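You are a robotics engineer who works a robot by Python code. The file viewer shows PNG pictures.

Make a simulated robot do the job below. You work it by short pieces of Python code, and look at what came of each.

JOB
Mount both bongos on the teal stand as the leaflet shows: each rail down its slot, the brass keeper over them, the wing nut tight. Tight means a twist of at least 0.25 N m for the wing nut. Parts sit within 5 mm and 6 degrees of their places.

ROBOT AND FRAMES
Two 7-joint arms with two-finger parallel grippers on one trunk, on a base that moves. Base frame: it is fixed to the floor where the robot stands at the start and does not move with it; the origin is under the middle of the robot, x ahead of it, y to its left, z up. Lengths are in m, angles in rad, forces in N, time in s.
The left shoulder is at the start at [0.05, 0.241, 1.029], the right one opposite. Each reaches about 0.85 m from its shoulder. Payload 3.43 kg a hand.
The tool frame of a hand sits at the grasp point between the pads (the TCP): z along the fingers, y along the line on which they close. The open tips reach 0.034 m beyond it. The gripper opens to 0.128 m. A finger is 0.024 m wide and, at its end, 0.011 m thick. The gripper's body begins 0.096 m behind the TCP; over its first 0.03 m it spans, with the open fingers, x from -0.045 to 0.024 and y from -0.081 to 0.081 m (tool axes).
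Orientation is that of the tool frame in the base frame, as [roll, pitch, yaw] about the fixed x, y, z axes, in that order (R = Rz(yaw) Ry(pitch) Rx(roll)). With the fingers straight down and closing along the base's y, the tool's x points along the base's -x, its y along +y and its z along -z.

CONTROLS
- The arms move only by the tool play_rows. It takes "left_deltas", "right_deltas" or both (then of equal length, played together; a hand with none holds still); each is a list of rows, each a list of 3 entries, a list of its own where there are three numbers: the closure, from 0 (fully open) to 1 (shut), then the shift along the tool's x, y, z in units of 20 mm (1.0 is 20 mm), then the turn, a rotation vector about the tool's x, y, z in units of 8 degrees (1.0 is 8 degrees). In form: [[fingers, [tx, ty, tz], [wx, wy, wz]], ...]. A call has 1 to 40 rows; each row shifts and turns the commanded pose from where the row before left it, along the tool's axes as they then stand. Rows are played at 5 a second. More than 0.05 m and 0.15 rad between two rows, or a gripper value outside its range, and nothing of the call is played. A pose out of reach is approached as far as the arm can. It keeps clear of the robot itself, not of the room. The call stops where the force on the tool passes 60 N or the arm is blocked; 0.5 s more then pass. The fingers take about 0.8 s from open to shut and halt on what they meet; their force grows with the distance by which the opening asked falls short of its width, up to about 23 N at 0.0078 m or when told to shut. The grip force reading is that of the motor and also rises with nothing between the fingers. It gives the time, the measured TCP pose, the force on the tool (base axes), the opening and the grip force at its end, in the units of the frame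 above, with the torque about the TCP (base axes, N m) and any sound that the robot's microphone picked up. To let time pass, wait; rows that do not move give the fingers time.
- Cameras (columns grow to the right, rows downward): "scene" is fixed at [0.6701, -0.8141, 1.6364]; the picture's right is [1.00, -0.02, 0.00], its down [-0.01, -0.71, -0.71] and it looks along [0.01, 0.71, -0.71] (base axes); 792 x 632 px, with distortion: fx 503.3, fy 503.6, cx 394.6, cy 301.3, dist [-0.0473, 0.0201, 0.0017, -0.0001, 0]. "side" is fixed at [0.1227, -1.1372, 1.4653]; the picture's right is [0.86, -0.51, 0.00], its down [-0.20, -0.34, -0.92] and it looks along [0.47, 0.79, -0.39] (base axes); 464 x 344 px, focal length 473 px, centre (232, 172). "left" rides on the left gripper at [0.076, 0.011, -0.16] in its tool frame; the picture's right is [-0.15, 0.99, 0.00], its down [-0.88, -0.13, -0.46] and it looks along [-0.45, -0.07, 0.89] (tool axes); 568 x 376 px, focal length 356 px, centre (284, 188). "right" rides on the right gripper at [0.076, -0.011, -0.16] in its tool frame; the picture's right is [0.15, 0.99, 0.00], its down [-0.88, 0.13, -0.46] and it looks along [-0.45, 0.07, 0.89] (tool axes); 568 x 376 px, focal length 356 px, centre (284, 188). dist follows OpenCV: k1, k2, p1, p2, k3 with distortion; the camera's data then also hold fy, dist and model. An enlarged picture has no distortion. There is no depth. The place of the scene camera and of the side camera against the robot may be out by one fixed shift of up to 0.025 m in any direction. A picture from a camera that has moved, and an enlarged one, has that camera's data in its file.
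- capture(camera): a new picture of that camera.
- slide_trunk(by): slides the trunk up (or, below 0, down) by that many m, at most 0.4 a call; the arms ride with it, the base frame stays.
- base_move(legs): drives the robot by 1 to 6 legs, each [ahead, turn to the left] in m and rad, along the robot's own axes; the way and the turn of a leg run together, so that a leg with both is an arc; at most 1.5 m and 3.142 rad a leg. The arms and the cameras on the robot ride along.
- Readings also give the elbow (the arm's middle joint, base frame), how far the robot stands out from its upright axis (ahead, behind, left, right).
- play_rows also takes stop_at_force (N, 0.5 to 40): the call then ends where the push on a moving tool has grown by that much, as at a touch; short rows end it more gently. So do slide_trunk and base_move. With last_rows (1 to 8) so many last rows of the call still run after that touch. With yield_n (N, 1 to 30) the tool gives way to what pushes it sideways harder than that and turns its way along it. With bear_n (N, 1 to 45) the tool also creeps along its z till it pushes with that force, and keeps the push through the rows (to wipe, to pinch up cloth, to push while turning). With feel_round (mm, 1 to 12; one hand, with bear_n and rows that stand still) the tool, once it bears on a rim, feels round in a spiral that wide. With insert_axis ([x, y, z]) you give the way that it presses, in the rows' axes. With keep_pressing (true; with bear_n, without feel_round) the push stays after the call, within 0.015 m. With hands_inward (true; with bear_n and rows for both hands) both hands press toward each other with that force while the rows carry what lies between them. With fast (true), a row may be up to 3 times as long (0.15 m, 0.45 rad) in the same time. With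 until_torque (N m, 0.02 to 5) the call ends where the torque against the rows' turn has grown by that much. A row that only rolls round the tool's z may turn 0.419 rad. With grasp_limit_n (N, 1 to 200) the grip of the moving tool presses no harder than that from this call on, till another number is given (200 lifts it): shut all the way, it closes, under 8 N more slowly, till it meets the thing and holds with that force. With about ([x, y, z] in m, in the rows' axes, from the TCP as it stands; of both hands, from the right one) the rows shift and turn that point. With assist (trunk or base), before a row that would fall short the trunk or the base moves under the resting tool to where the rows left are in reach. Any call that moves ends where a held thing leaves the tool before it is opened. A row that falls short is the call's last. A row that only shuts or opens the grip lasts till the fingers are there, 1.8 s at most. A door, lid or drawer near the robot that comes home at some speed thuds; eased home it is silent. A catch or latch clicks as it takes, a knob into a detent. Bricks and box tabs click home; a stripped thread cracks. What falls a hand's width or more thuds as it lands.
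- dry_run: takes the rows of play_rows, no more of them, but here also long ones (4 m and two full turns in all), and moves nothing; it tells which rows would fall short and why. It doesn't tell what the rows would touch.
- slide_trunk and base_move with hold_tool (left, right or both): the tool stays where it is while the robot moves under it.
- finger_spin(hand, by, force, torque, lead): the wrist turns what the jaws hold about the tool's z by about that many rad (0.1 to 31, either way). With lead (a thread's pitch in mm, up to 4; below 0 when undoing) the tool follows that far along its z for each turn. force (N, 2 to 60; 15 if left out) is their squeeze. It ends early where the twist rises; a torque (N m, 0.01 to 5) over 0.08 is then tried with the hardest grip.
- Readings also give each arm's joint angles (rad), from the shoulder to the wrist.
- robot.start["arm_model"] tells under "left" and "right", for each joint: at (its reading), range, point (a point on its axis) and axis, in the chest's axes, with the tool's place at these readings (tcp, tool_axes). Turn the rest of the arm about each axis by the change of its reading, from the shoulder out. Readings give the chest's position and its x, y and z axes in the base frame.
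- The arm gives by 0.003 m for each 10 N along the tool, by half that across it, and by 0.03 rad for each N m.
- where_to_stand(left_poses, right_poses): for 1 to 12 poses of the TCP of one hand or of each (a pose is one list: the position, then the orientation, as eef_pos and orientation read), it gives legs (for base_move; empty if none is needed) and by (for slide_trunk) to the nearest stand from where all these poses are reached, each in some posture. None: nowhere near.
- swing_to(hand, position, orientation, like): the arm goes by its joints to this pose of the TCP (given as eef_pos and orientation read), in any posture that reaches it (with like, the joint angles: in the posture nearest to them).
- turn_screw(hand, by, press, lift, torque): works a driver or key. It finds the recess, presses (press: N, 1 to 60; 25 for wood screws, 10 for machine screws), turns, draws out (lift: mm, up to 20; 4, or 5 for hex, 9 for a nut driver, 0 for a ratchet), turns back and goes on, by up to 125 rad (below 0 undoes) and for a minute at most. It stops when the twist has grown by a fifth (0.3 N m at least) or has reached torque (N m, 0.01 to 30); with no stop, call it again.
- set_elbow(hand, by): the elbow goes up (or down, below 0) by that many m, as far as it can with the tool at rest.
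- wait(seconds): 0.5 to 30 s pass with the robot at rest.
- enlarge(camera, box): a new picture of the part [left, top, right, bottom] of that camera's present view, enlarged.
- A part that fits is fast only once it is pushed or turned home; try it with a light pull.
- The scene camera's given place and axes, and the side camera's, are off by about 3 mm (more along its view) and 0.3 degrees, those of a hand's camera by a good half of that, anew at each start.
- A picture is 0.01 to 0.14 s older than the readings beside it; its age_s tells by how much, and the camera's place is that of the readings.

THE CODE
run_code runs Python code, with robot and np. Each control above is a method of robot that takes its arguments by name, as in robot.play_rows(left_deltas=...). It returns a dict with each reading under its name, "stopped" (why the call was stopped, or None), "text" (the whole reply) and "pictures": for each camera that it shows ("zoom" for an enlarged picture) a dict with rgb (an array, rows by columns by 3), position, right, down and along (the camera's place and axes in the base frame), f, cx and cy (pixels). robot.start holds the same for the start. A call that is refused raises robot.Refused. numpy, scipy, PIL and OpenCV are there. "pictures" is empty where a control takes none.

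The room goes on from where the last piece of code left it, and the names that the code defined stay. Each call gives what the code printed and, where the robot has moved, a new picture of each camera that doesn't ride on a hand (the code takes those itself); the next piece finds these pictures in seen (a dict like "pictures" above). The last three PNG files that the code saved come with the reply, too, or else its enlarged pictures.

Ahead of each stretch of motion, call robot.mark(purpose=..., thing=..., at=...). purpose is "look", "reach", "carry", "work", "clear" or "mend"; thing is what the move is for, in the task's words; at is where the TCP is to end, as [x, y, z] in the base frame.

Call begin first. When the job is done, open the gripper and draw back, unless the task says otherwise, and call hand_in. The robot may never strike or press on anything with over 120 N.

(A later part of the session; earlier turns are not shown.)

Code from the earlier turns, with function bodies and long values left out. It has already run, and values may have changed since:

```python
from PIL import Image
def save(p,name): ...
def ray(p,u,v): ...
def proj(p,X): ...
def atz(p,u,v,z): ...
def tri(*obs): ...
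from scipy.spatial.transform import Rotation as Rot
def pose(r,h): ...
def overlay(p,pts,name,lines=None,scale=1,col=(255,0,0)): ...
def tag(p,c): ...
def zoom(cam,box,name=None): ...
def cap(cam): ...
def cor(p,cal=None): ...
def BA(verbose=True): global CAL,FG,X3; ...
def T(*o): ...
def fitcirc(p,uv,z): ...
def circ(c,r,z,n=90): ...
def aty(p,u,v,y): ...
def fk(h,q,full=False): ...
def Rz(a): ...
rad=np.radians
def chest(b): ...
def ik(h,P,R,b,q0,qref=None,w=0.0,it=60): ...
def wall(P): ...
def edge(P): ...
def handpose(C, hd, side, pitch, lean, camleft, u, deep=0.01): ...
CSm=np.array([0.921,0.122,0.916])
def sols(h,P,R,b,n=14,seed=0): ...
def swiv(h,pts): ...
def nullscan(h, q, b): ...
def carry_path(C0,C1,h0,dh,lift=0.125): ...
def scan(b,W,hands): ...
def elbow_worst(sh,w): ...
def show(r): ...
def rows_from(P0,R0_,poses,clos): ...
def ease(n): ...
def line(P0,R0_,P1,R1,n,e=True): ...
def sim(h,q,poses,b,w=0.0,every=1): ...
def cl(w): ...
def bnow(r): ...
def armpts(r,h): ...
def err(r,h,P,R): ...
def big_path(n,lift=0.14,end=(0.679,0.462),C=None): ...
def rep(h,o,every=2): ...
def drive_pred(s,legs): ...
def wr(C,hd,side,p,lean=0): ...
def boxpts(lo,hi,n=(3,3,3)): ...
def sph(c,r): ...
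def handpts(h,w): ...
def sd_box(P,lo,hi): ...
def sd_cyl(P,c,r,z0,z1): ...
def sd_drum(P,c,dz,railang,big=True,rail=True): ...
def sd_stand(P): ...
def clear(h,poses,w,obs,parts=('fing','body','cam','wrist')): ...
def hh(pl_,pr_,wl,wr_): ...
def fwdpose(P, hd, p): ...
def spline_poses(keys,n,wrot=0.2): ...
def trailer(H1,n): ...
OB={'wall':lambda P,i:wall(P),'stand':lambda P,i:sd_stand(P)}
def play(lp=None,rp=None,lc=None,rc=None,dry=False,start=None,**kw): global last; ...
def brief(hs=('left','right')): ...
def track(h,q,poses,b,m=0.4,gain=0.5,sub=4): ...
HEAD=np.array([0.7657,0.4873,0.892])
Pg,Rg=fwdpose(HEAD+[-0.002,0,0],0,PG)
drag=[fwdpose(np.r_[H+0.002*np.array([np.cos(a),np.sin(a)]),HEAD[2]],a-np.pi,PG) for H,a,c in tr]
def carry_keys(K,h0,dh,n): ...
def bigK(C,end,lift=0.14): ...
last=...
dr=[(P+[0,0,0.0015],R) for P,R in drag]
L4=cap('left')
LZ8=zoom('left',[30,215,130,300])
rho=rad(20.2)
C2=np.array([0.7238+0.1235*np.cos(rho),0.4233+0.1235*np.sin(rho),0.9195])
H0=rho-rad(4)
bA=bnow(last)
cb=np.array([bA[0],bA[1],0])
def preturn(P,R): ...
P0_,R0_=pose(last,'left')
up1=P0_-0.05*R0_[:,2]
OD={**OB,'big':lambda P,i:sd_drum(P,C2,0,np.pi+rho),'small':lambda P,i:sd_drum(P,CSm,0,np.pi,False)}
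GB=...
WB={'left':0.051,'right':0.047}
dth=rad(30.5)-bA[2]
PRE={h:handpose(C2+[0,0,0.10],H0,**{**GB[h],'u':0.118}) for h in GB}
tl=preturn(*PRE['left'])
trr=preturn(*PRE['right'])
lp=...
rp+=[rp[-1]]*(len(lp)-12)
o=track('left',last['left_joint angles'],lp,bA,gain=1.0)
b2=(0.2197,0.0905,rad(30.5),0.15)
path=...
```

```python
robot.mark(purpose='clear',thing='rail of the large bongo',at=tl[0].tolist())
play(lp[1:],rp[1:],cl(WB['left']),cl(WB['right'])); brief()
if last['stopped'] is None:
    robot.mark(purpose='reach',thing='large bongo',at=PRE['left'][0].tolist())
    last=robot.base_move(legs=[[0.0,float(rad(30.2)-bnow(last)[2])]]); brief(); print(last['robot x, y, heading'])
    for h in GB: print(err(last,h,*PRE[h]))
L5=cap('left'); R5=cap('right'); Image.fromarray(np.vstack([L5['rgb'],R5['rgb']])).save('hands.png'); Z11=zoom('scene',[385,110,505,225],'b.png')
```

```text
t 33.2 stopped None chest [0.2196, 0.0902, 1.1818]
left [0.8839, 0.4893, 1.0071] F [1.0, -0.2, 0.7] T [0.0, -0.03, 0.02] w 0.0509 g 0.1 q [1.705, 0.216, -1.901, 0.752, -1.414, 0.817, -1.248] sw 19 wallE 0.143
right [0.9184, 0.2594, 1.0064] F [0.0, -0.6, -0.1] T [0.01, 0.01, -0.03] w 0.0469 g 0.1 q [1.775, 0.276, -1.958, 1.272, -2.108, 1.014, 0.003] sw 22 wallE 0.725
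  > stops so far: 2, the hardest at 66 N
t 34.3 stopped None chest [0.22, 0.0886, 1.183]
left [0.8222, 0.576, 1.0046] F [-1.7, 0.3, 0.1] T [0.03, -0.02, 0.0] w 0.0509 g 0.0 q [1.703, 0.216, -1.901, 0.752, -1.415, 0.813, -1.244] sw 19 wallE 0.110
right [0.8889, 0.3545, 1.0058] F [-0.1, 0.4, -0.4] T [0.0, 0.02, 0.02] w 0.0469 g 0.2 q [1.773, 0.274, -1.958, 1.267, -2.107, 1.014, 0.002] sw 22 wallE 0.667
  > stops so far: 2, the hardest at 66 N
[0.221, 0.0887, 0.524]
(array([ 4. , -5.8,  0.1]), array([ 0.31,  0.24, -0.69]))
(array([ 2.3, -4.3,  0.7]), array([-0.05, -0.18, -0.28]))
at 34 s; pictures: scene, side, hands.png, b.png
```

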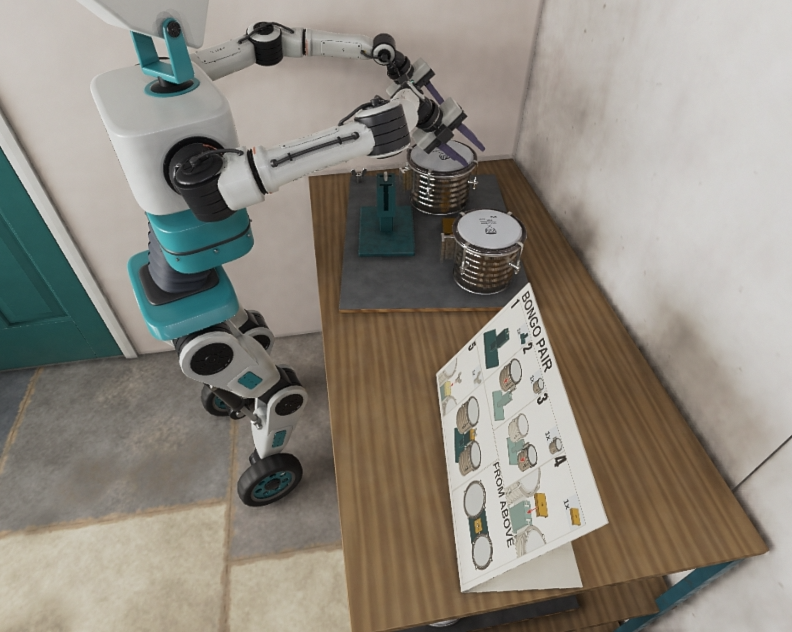

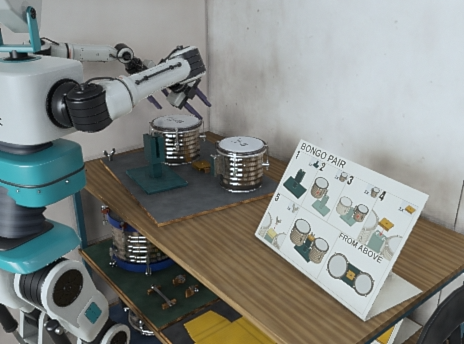

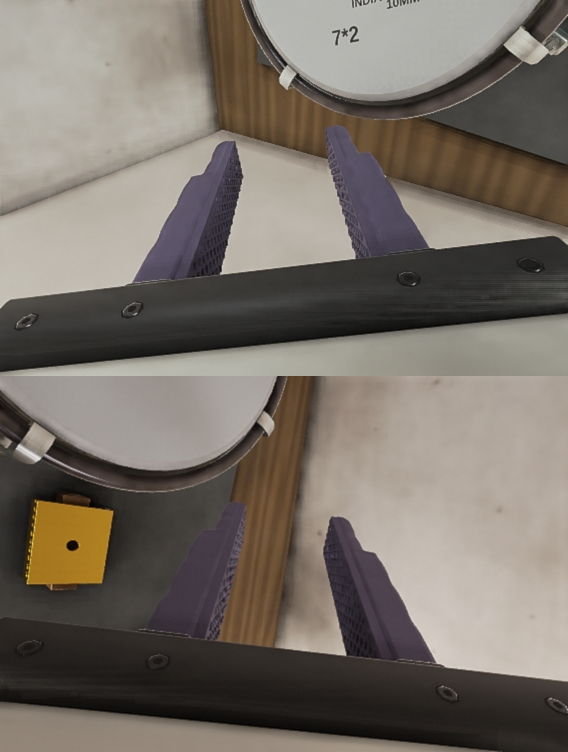

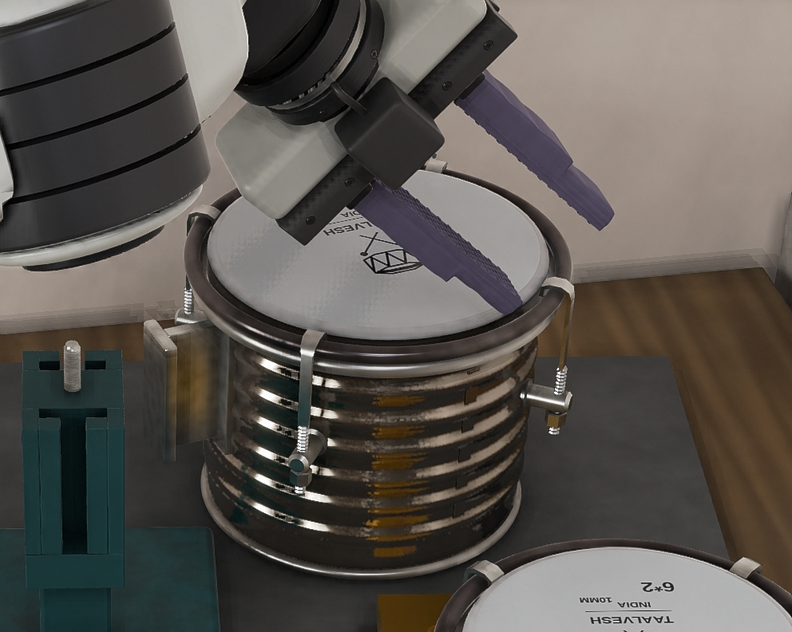

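```python
def drum_lines(big):
    rh,rr,rt,rb=(0.1015,0.1235,0.0885,0.0895) if big else (0.0872,0.1085,0.075,0.076)
    L=[circ([0,0],rh,0.921),circ([0,0],rt,0.928),circ([0,0],rb,0.784)]
    for z in(0.9045,0.8355): L.append([[-rr-.003,-.015,z],[-rr-.003,.015,z],[-rr+.003,.015,z],[-rr+.003,-.015,z],[-rr-.003,-.015,z]])
    for x in(-rr-.003,-rr+.003):
        for y in(-.015,.015): L.append([[x,y,0.9045],[x,y,0.8355]])
    for k in range(4):
        a=rad(45+90*k); d=np.array([np.cos(a),np.sin(a),0]); L.append([d*(rh-.008)+[0,0,.929],d*(rh+.004)+[0,0,.927],d*(rh+.004)+[0,0,.845]])
    return [np.array(l,float)-[0,0,0.92] for l in L]
def dpose(C,yaw,tilt=(0,0)): return np.array([C[0],C[1],C[2]+0.0005]),Rot.from_rotvec([tilt[0],tilt[1],0]).as_matrix()@Rz(yaw)
def ov(p,T,big,name=None,scale=1,extra=[]): return overlay(cor(p),None,name,lines=[T[0]+l@T[1].T for l in drum_lines(big)]+extra,scale=scale)
T2=dpose(C2,rho)
Image.fromarray(np.vstack([np.array(ov(L5,T2,True,scale=2))[:400],np.array(ov(R5,T2,True,scale=2))[:500]])).save('a.png'); ov(Z11,T2,True,'b.png',scale=2);
```

```text
at 34 s; pictures: a.png, b.png
```

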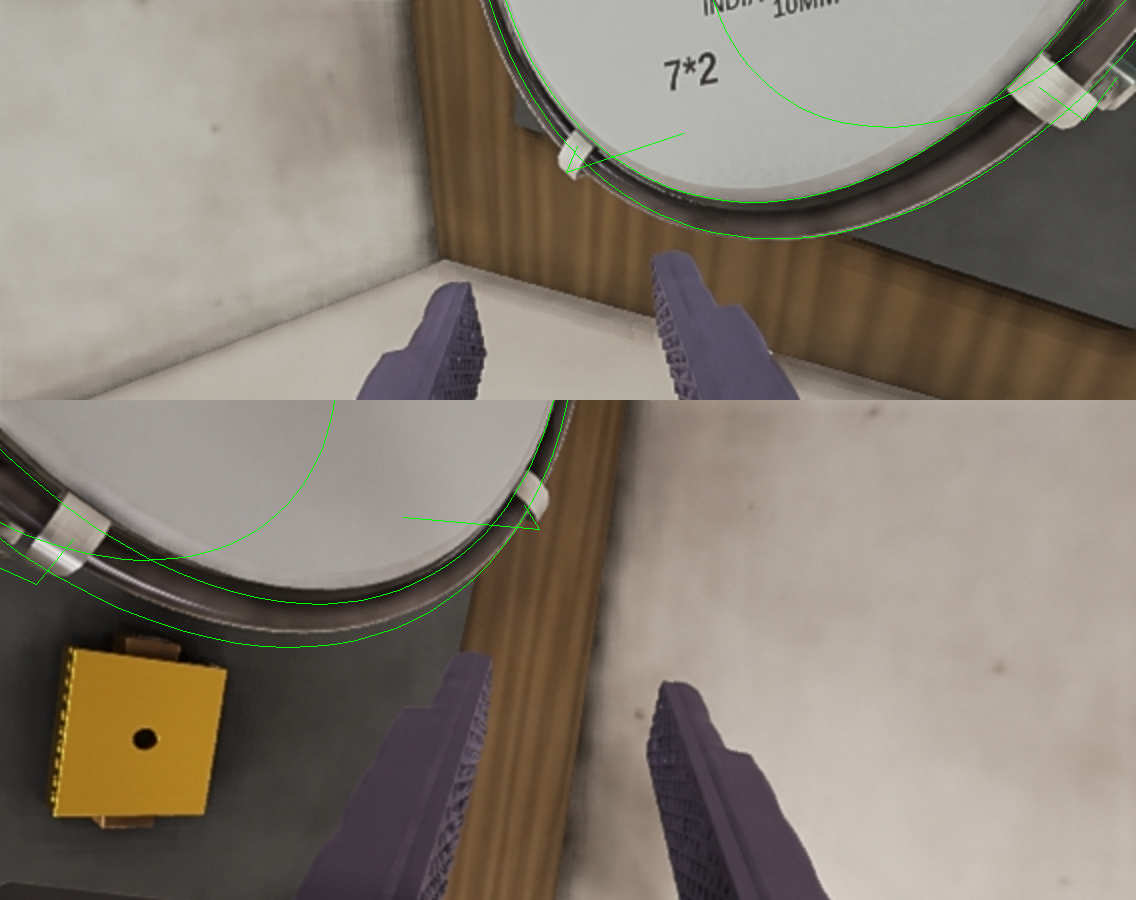

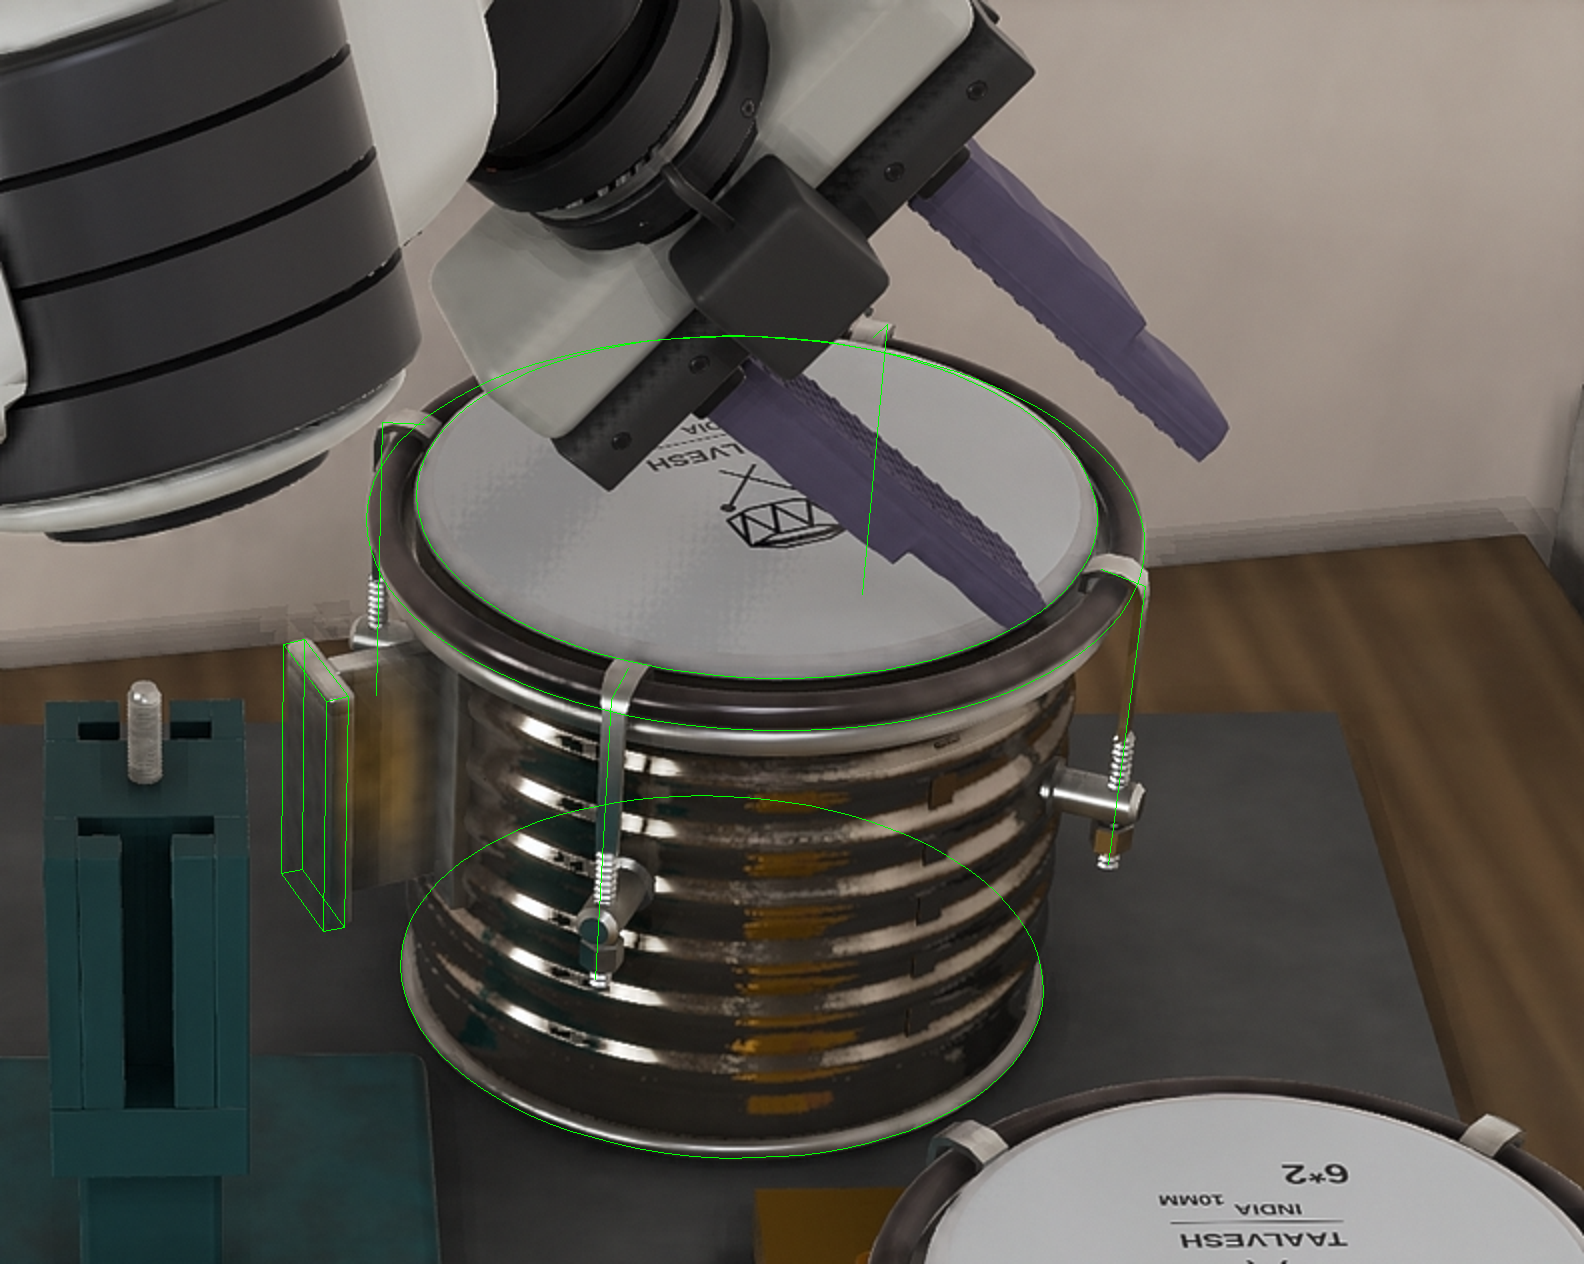

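```python
C2=np.array([0.8403,0.4672,0.9195])
OD={**OB,'big':lambda P,i:sd_drum(P,C2,0,np.pi+rho),'small':lambda P,i:sd_drum(P,CSm,0,np.pi,False)}
dn={}
for h,um in(('left',0.121),('right',0.124)):
    dn[h]=spline_poses([pose(last,h),handpose(C2+[0,0,0.05],H0,**{**GB[h],'u':um}),handpose(C2,H0,**{**GB[h],'u':0.115})],8)
    print(h,clear(h,dn[h],WB[h],OD))
print(play(dn['left'],dn['right'],cl(WB['left']),cl(WB['right']),dry=True))
robot.mark(purpose='reach',thing='large bongo',at=dn['left'][-1][0].tolist())
play(dn['left'],dn['right'],cl(WB['left']),cl(WB['right']),stop_at_force=6); brief()
for h in GB: print(err(last,h,*dn[h][-1]))
L5=cap('left'); R5=cap('right'); Image.fromarray(np.vstack([np.array(ov(L5,dpose(C2,rho),True,scale=2))[:600],np.array(ov(R5,dpose(C2,rho),True,scale=2))[:600]])).save('a.png'); Z11=zoom('scene',[385,110,505,225],'b.png')
```

```text
left {'fing/big': (0.003, 7), 'body/big': (0.029, 7)}
right {'fing/big': (0.001, 6), 'body/stand': (0.022, 7), 'body/big': (0.023, 7)}
every row is in reach
t 39.5 stopped None chest [0.2196, 0.0891, 1.183]
left [0.8189, 0.5808, 0.9042] F [-0.3, -0.2, -0.7] T [-0.02, 0.01, 0.01] w 0.0509 g 0.1 q [1.525, 0.187, -1.92, 0.674, -1.461, 0.663, -1.253] sw 19 wallE 0.117
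right [0.8871, 0.3646, 0.9052] F [0.5, -0.4, -0.5] T [0.02, 0.01, -0.01] w 0.0469 g 0.0 q [1.585, 0.206, -2.011, 1.157, -2.276, 0.913, 0.126] sw 22 wallE 0.644
  > stops so far: 2, the hardest at 66 N
(array([-0.8,  0.7, -0.3]), array([-0.13,  0.12, -0.23]))
(array([0.8, 1.7, 0.1]), array([-0.05, -0.18, -0.22]))
at 40 s; pictures: scene, side, a.png, b.png
```

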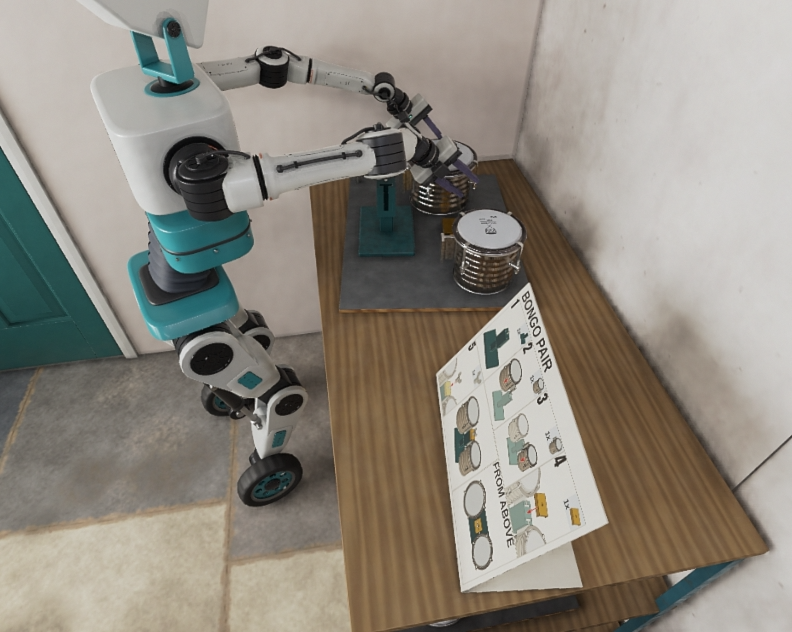

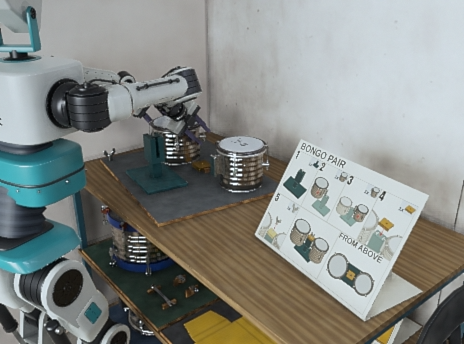

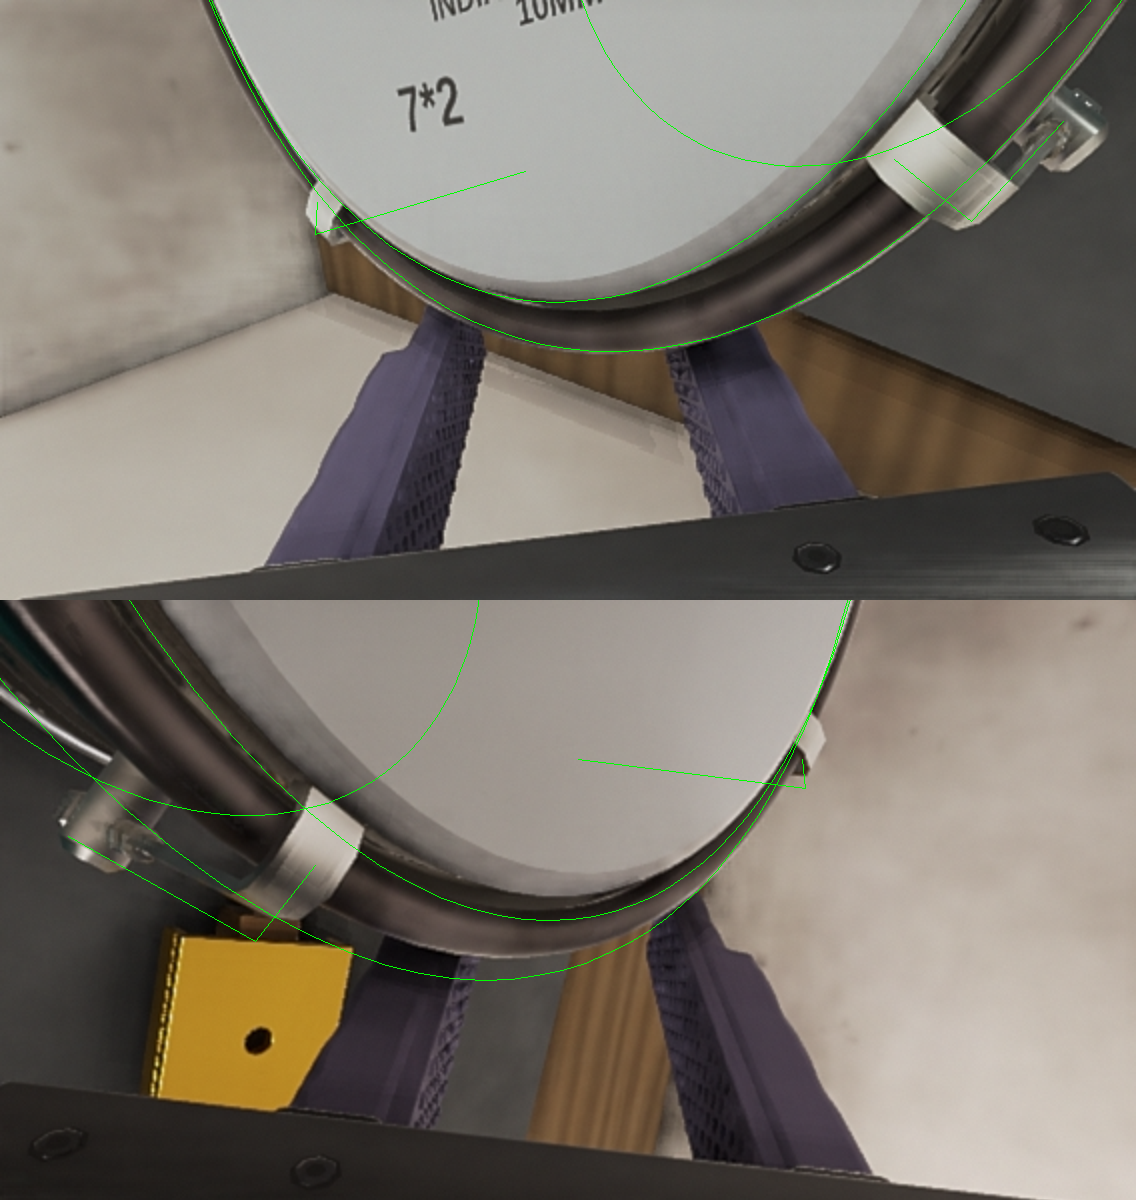

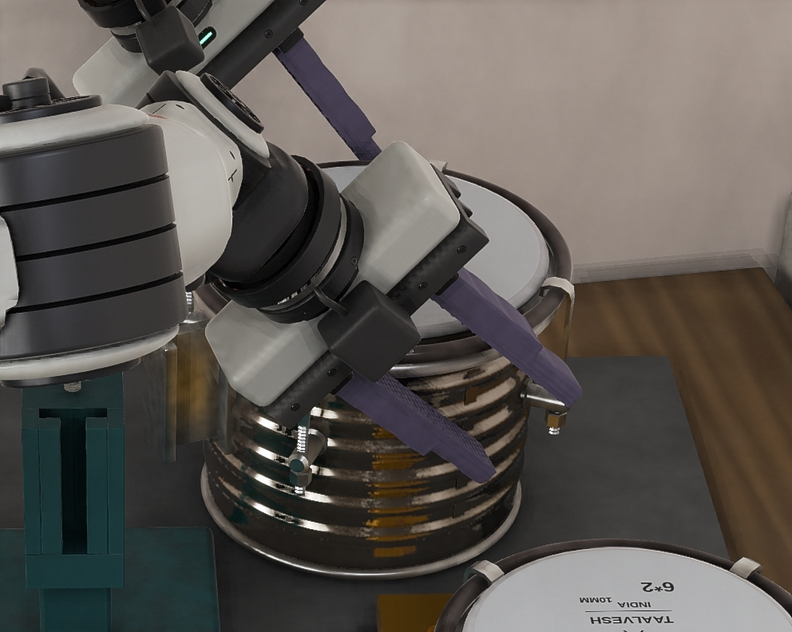

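```python
def about_pt(C):
    P,R=pose(last,'right'); return (R.T@(np.array(C)-P)).tolist()
robot.mark(purpose='reach',thing='large bongo',at=handpose(C2,H0,**GB['left'])[0].tolist())
z0=lambda c,n:[[float(c),[0,0,0],[0,0,0]]]*n
before={h:pose(last,h) for h in GB}
last=robot.play_rows(left_deltas=z0(cl(WB['left']),8),right_deltas=z0(cl(WB['right']),8),bear_n=30,hands_inward=True,about=about_pt(C2)); brief()
for h in GB: print(err(last,h,*before[h]))
L5=cap('left'); R5=cap('right'); Image.fromarray(np.vstack([np.array(ov(L5,dpose(C2,rho),True,scale=2))[:600],np.array(ov(R5,dpose(C2,rho),True,scale=2))[:600]])).save('a.png'); Z11=zoom('scene',[385,110,505,225]); ov(Z11,dpose(C2,rho),True,'b.png');
```

```text
t 41.3 stopped None chest [0.2196, 0.0889, 1.183]
left [0.8195, 0.5769, 0.9052] F [-7.2, 27.8, 0.1] T [-0.27, -0.01, -0.62] w 0.0509 g 0.0 q [1.532, 0.187, -1.936, 0.696, -1.489, 0.654, -1.21] sw 19 wallE 0.117
right [0.8906, 0.3699, 0.9021] F [7.4, -29.2, -0.9] T [0.18, 0.02, 1.26] w 0.0463 g 0.1 q [1.571, 0.176, -2.005, 1.101, -2.257, 0.899, 0.077] sw 22 wallE 0.635
  > stops so far: 2, the hardest at 66 N
(array([ 0.6, -3.9,  1. ]), array([ 0.63, -0.12,  0.3 ]))
(array([ 3.5,  5.3, -3.1]), array([-0.75, -0.1 ,  0.82]))
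at 41 s; pictures: scene, side, a.png, b.png
```

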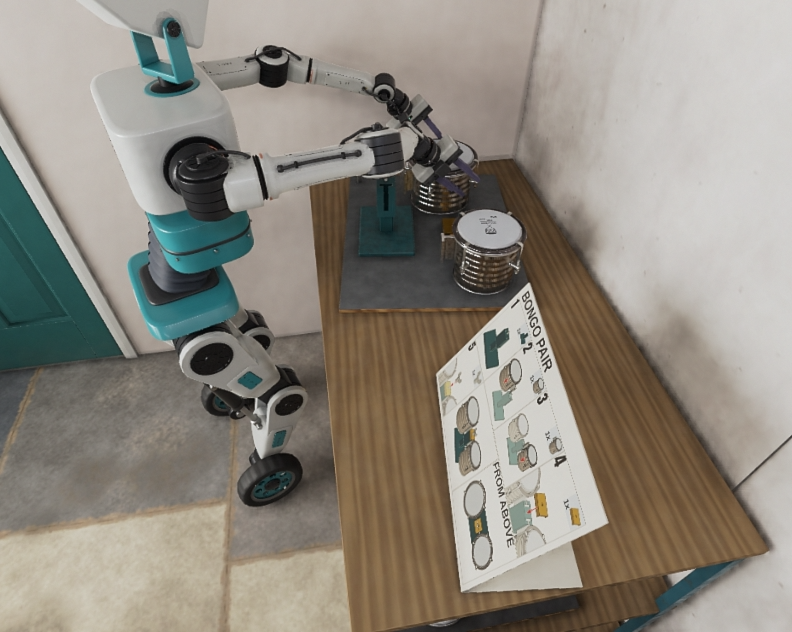

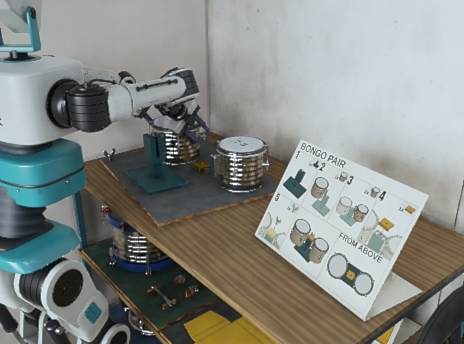

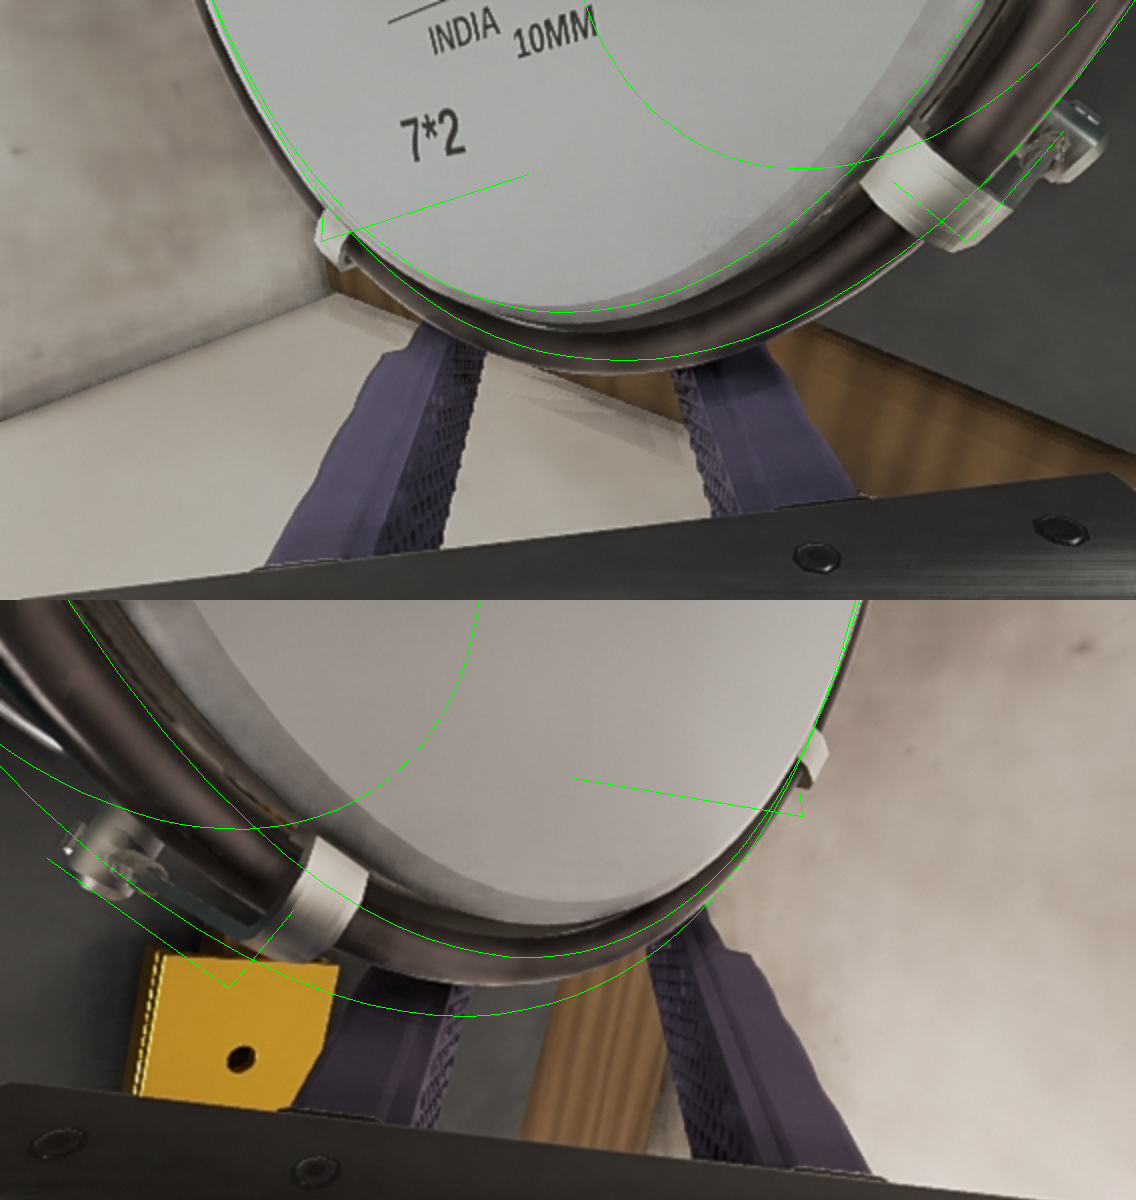

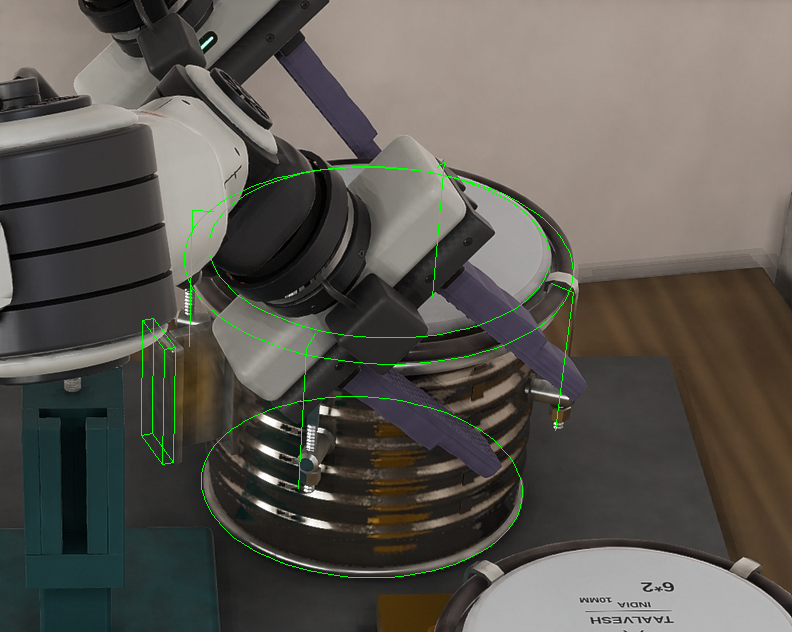

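```python
def rigid(T0,C0,C,Rw): return C+Rw@(T0[0]-C0),Rw@T0[1]
def rotv(v): return Rot.from_rotvec(v).as_matrix()
cur={h:pose(last,h) for h in GB}
ps={}
for h,toe in(('left',-0.7),('right',1.8)):
    P,R=cur[h]; piv=P-0.02*R[:,2]
    a=[rigid(cur[h],piv,piv,Rz(rad(toe)*t)) for t in(0.5,1,1)]
    ps[h]=a+[(a[-1][0]+[0,0,0.03*t],a[-1][1]) for t in ease(5)]; ps[h]+=[ps[h][-1]]*2
robot.mark(purpose='carry',thing='large bongo',at=[0.785,0.43,0.945])
play(ps['left'],ps['right'],cl(WB['left']),cl(WB['right']),bear_n=32,hands_inward=True); brief()
for h in GB: print(err(last,h,*ps[h][-1]))
Cg=C2+[0.002,0.002,0.03]
L6=cap('left'); R6=cap('right'); Image.fromarray(np.vstack([np.array(ov(L6,dpose(Cg,rho),True,scale=2))[:600],np.array(ov(R6,dpose(Cg,rho),True,scale=2))[:600]])).save('a.png'); Z11=zoom('scene',[385,110,505,225]); ov(Z11,dpose(Cg,rho),True,'b.png',scale=2);
```

```text
t 43.5 stopped None chest [0.2201, 0.0917, 1.1827]
left [0.8208, 0.5772, 0.9325] F [-7.1, 31.9, -3.1] T [-0.31, -0.1, -0.59] w 0.0509 g 0.5 q [1.585, 0.204, -1.925, 0.733, -1.484, 0.703, -1.21] sw 19 wallE 0.109
right [0.8902, 0.3718, 0.9275] F [7.8, -31.3, -6.7] T [0.2, -0.21, 1.32] w 0.0476 g 1.7 q [1.618, 0.204, -1.986, 1.147, -2.227, 0.911, 0.024] sw 21 wallE 0.641
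  > stops so far: 2, the hardest at 66 N
(array([ 1.3,  0.4, -2.7]), array([0.24, 0.42, 0.23]))
(array([-0.2,  1.5, -4.6]), array([-0.33, -0.29,  0.01]))
at 44 s; pictures: scene, side, a.png, b.png
```

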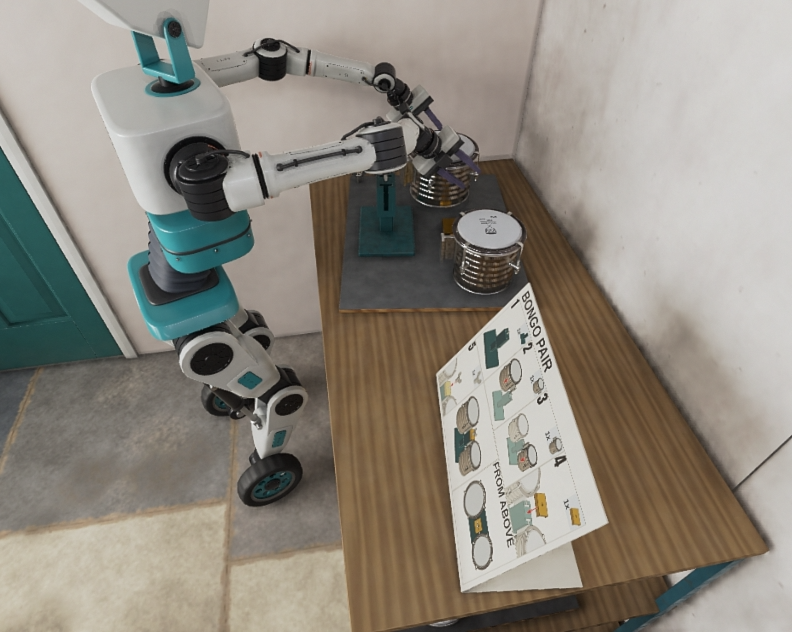

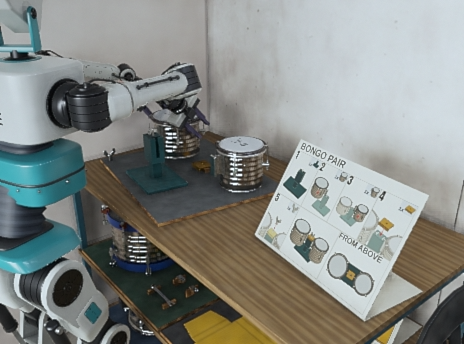

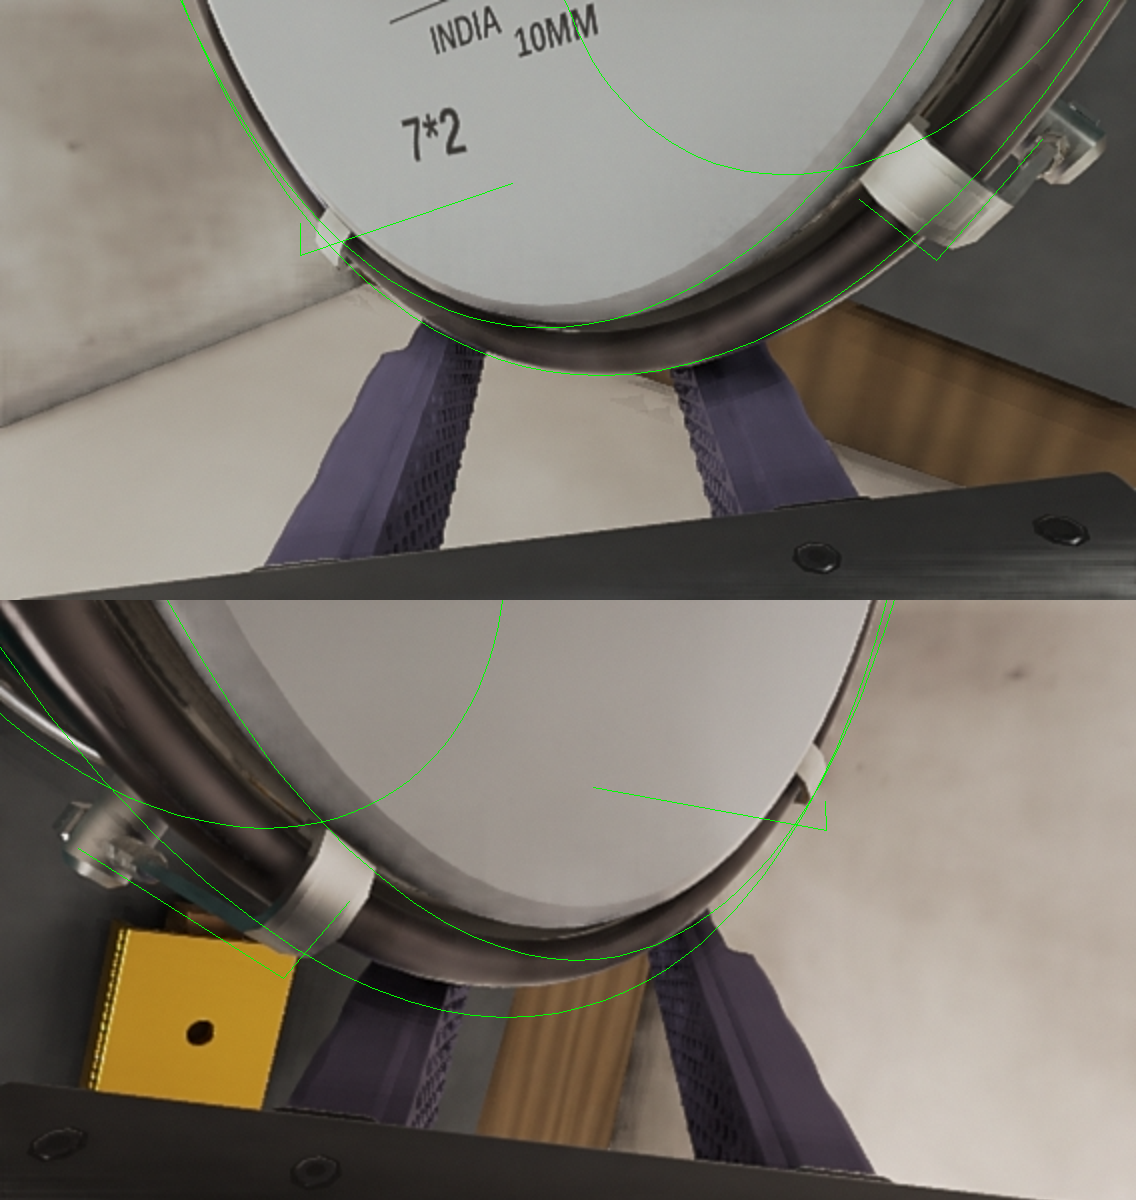

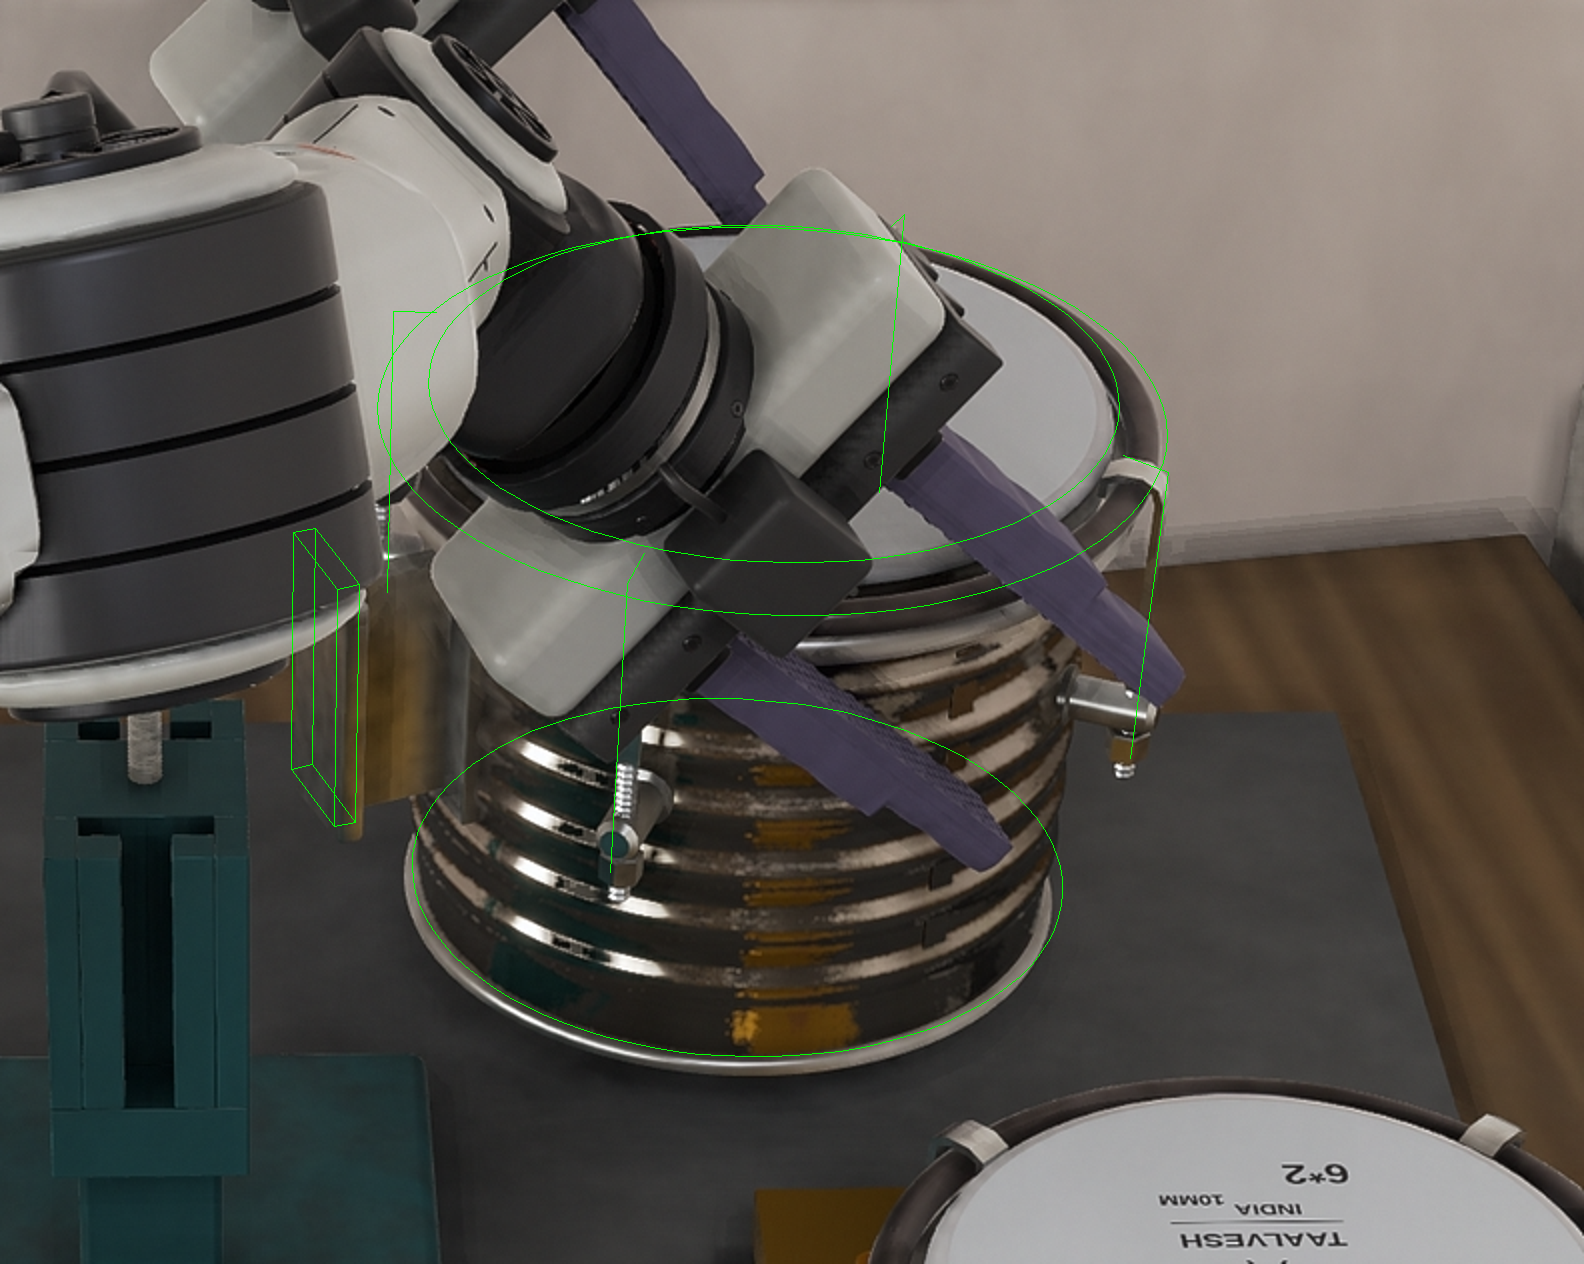

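```python
def contact(h):
    F=np.array(last[h+'_force']); t=np.array(last[h+'_wrist_torque']); r=np.cross(F,t)/(F@F)-0.012*F/np.linalg.norm(F); return pose(last,h)[1].T@r
cur={h:pose(last,h) for h in GB}
Cn=C2+[0.001,0.002,0.0255]; yaw_n=rho+rad(2.5)
K=[[Cn[0],Cn[1],Cn[2],0],[Cn[0],Cn[1]-0.005,Cn[2]+0.025,0],[0.838,0.432,1.025,0.2],[0.80,0.422,1.06,0.6],[0.74,0.449,1.06,0.88],[0.6795,0.461,1.06,1]]
cp=carry_keys(K[:4],0,np.pi/2-yaw_n,16)
ps={}
for h,toe in(('left',-0.8),('right',2.6)):
    P,R=cur[h]; piv=P+R@contact(h); print(h,contact(h))
    ps[h]=[rigid(rigid(cur[h],piv,piv,Rz(rad(toe)*min(1,(i+1)/4))),Cn,C,Rz(a)) for i,(C,a) in enumerate(cp)]
    print(h,clear(h,ps[h],0.05,{**OB,'small':OD['small']}))
rep('left',track('left',last['left_joint angles'],ps['left'],bnow(last),gain=1.0),2)
print(hh(ps['left'],ps['right'],0.05,0.05),play(ps['left'],ps['right'],0.6,0.6,dry=True))
robot.mark(purpose='carry',thing='large bongo',at=[0.785,0.445,1.045])
play(ps['left'],ps['right'],cl(WB['left']),cl(WB['right']),bear_n=33,hands_inward=True); brief()
for h in GB: print(err(last,h,*ps[h][-1]),contact(h))
Cg,yg=cp[-1][0],yaw_n+cp[-1][1]
L6=cap('left'); R6=cap('right'); Image.fromarray(np.vstack([np.array(ov(L6,dpose(Cg,yg),True,scale=2))[:600],np.array(ov(R6,dpose(Cg,yg),True,scale=2))[:600]])).save('a.png'); Z11=zoom('scene',[365,85,505,215]); ov(Z11,dpose(Cg,yg),True,'b.png');
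```

```text
left [ 0.0104  0.0082 -0.0197]
left {}
right [ 0.0148 -0.0239 -0.0322]
right {'body/stand': (0.044, 0)}
  e0.000 d0.583 sw  19 wallE 0.109 wallW 0.127 [ 1.6   0.2  -1.92  0.74 -1.48  0.72 -1.21]
  e0.000 d0.580 sw  19 wallE 0.107 wallW 0.130 [ 1.63  0.21 -1.92  0.77 -1.48  0.74 -1.2 ]
  e0.000 d0.569 sw  22 wallE 0.103 wallW 0.147 [ 1.7   0.23 -1.96  0.88 -1.52  0.77 -1.05]
  e0.000 d0.550 sw  26 wallE 0.103 wallW 0.181 [ 1.8   0.23 -2.03  1.04 -1.62  0.82 -0.74]
  e0.000 d0.534 sw  30 wallE 0.108 wallW 0.209 [ 1.89  0.22 -2.07  1.15 -1.67  0.9  -0.48]
  e0.000 d0.517 sw  33 wallE 0.113 wallW 0.236 [ 1.96  0.21 -2.1   1.26 -1.71  1.   -0.25]
  e0.000 d0.502 sw  35 wallE 0.119 wallW 0.261 [ 2.01  0.2  -2.11  1.35 -1.71  1.11 -0.05]
  e0.000 d0.492 sw  36 wallE 0.126 wallW 0.280 [ 2.05  0.18 -2.12  1.4  -1.7   1.19  0.09]
  e0.000 d0.490 sw  37 wallE 0.128 wallW 0.286 [ 2.06  0.17 -2.12  1.42 -1.69  1.22  0.14]
0.02878999228112352 every row is in reach
t 47.2 stopped None chest [0.2201, 0.0916, 1.1827]
left [0.7154, 0.482, 1.0456] F [-28.5, 27.2, -1.2] T [-0.54, -0.65, 0.55] w 0.0524 g 2.8 q [2.046, 0.157, -2.096, 1.403, -1.7, 1.248, 0.183] sw 36 wallE 0.132
right [0.9045, 0.3812, 1.0419] F [29.0, -27.0, -8.9] T [0.41, -0.07, 1.66] w 0.0491 g 5.2 q [1.635, 0.417, -1.628, 1.005, -1.417, 0.756, -1.532] sw 3 wallE 0.705
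  > stops so far: 2, the hardest at 66 N
(array([ 0.7, -9. , -1.9]), array([-0.97, -0.74,  2.4 ])) [ 0.0151 -0.0217 -0.0097]
(array([ 5.4,  0.3, -0.6]), array([ 0.4 , -0.34,  0.56])) [ 0.0218 -0.0216 -0.0312]
at 47 s; pictures: scene, side, a.png, b.png
```

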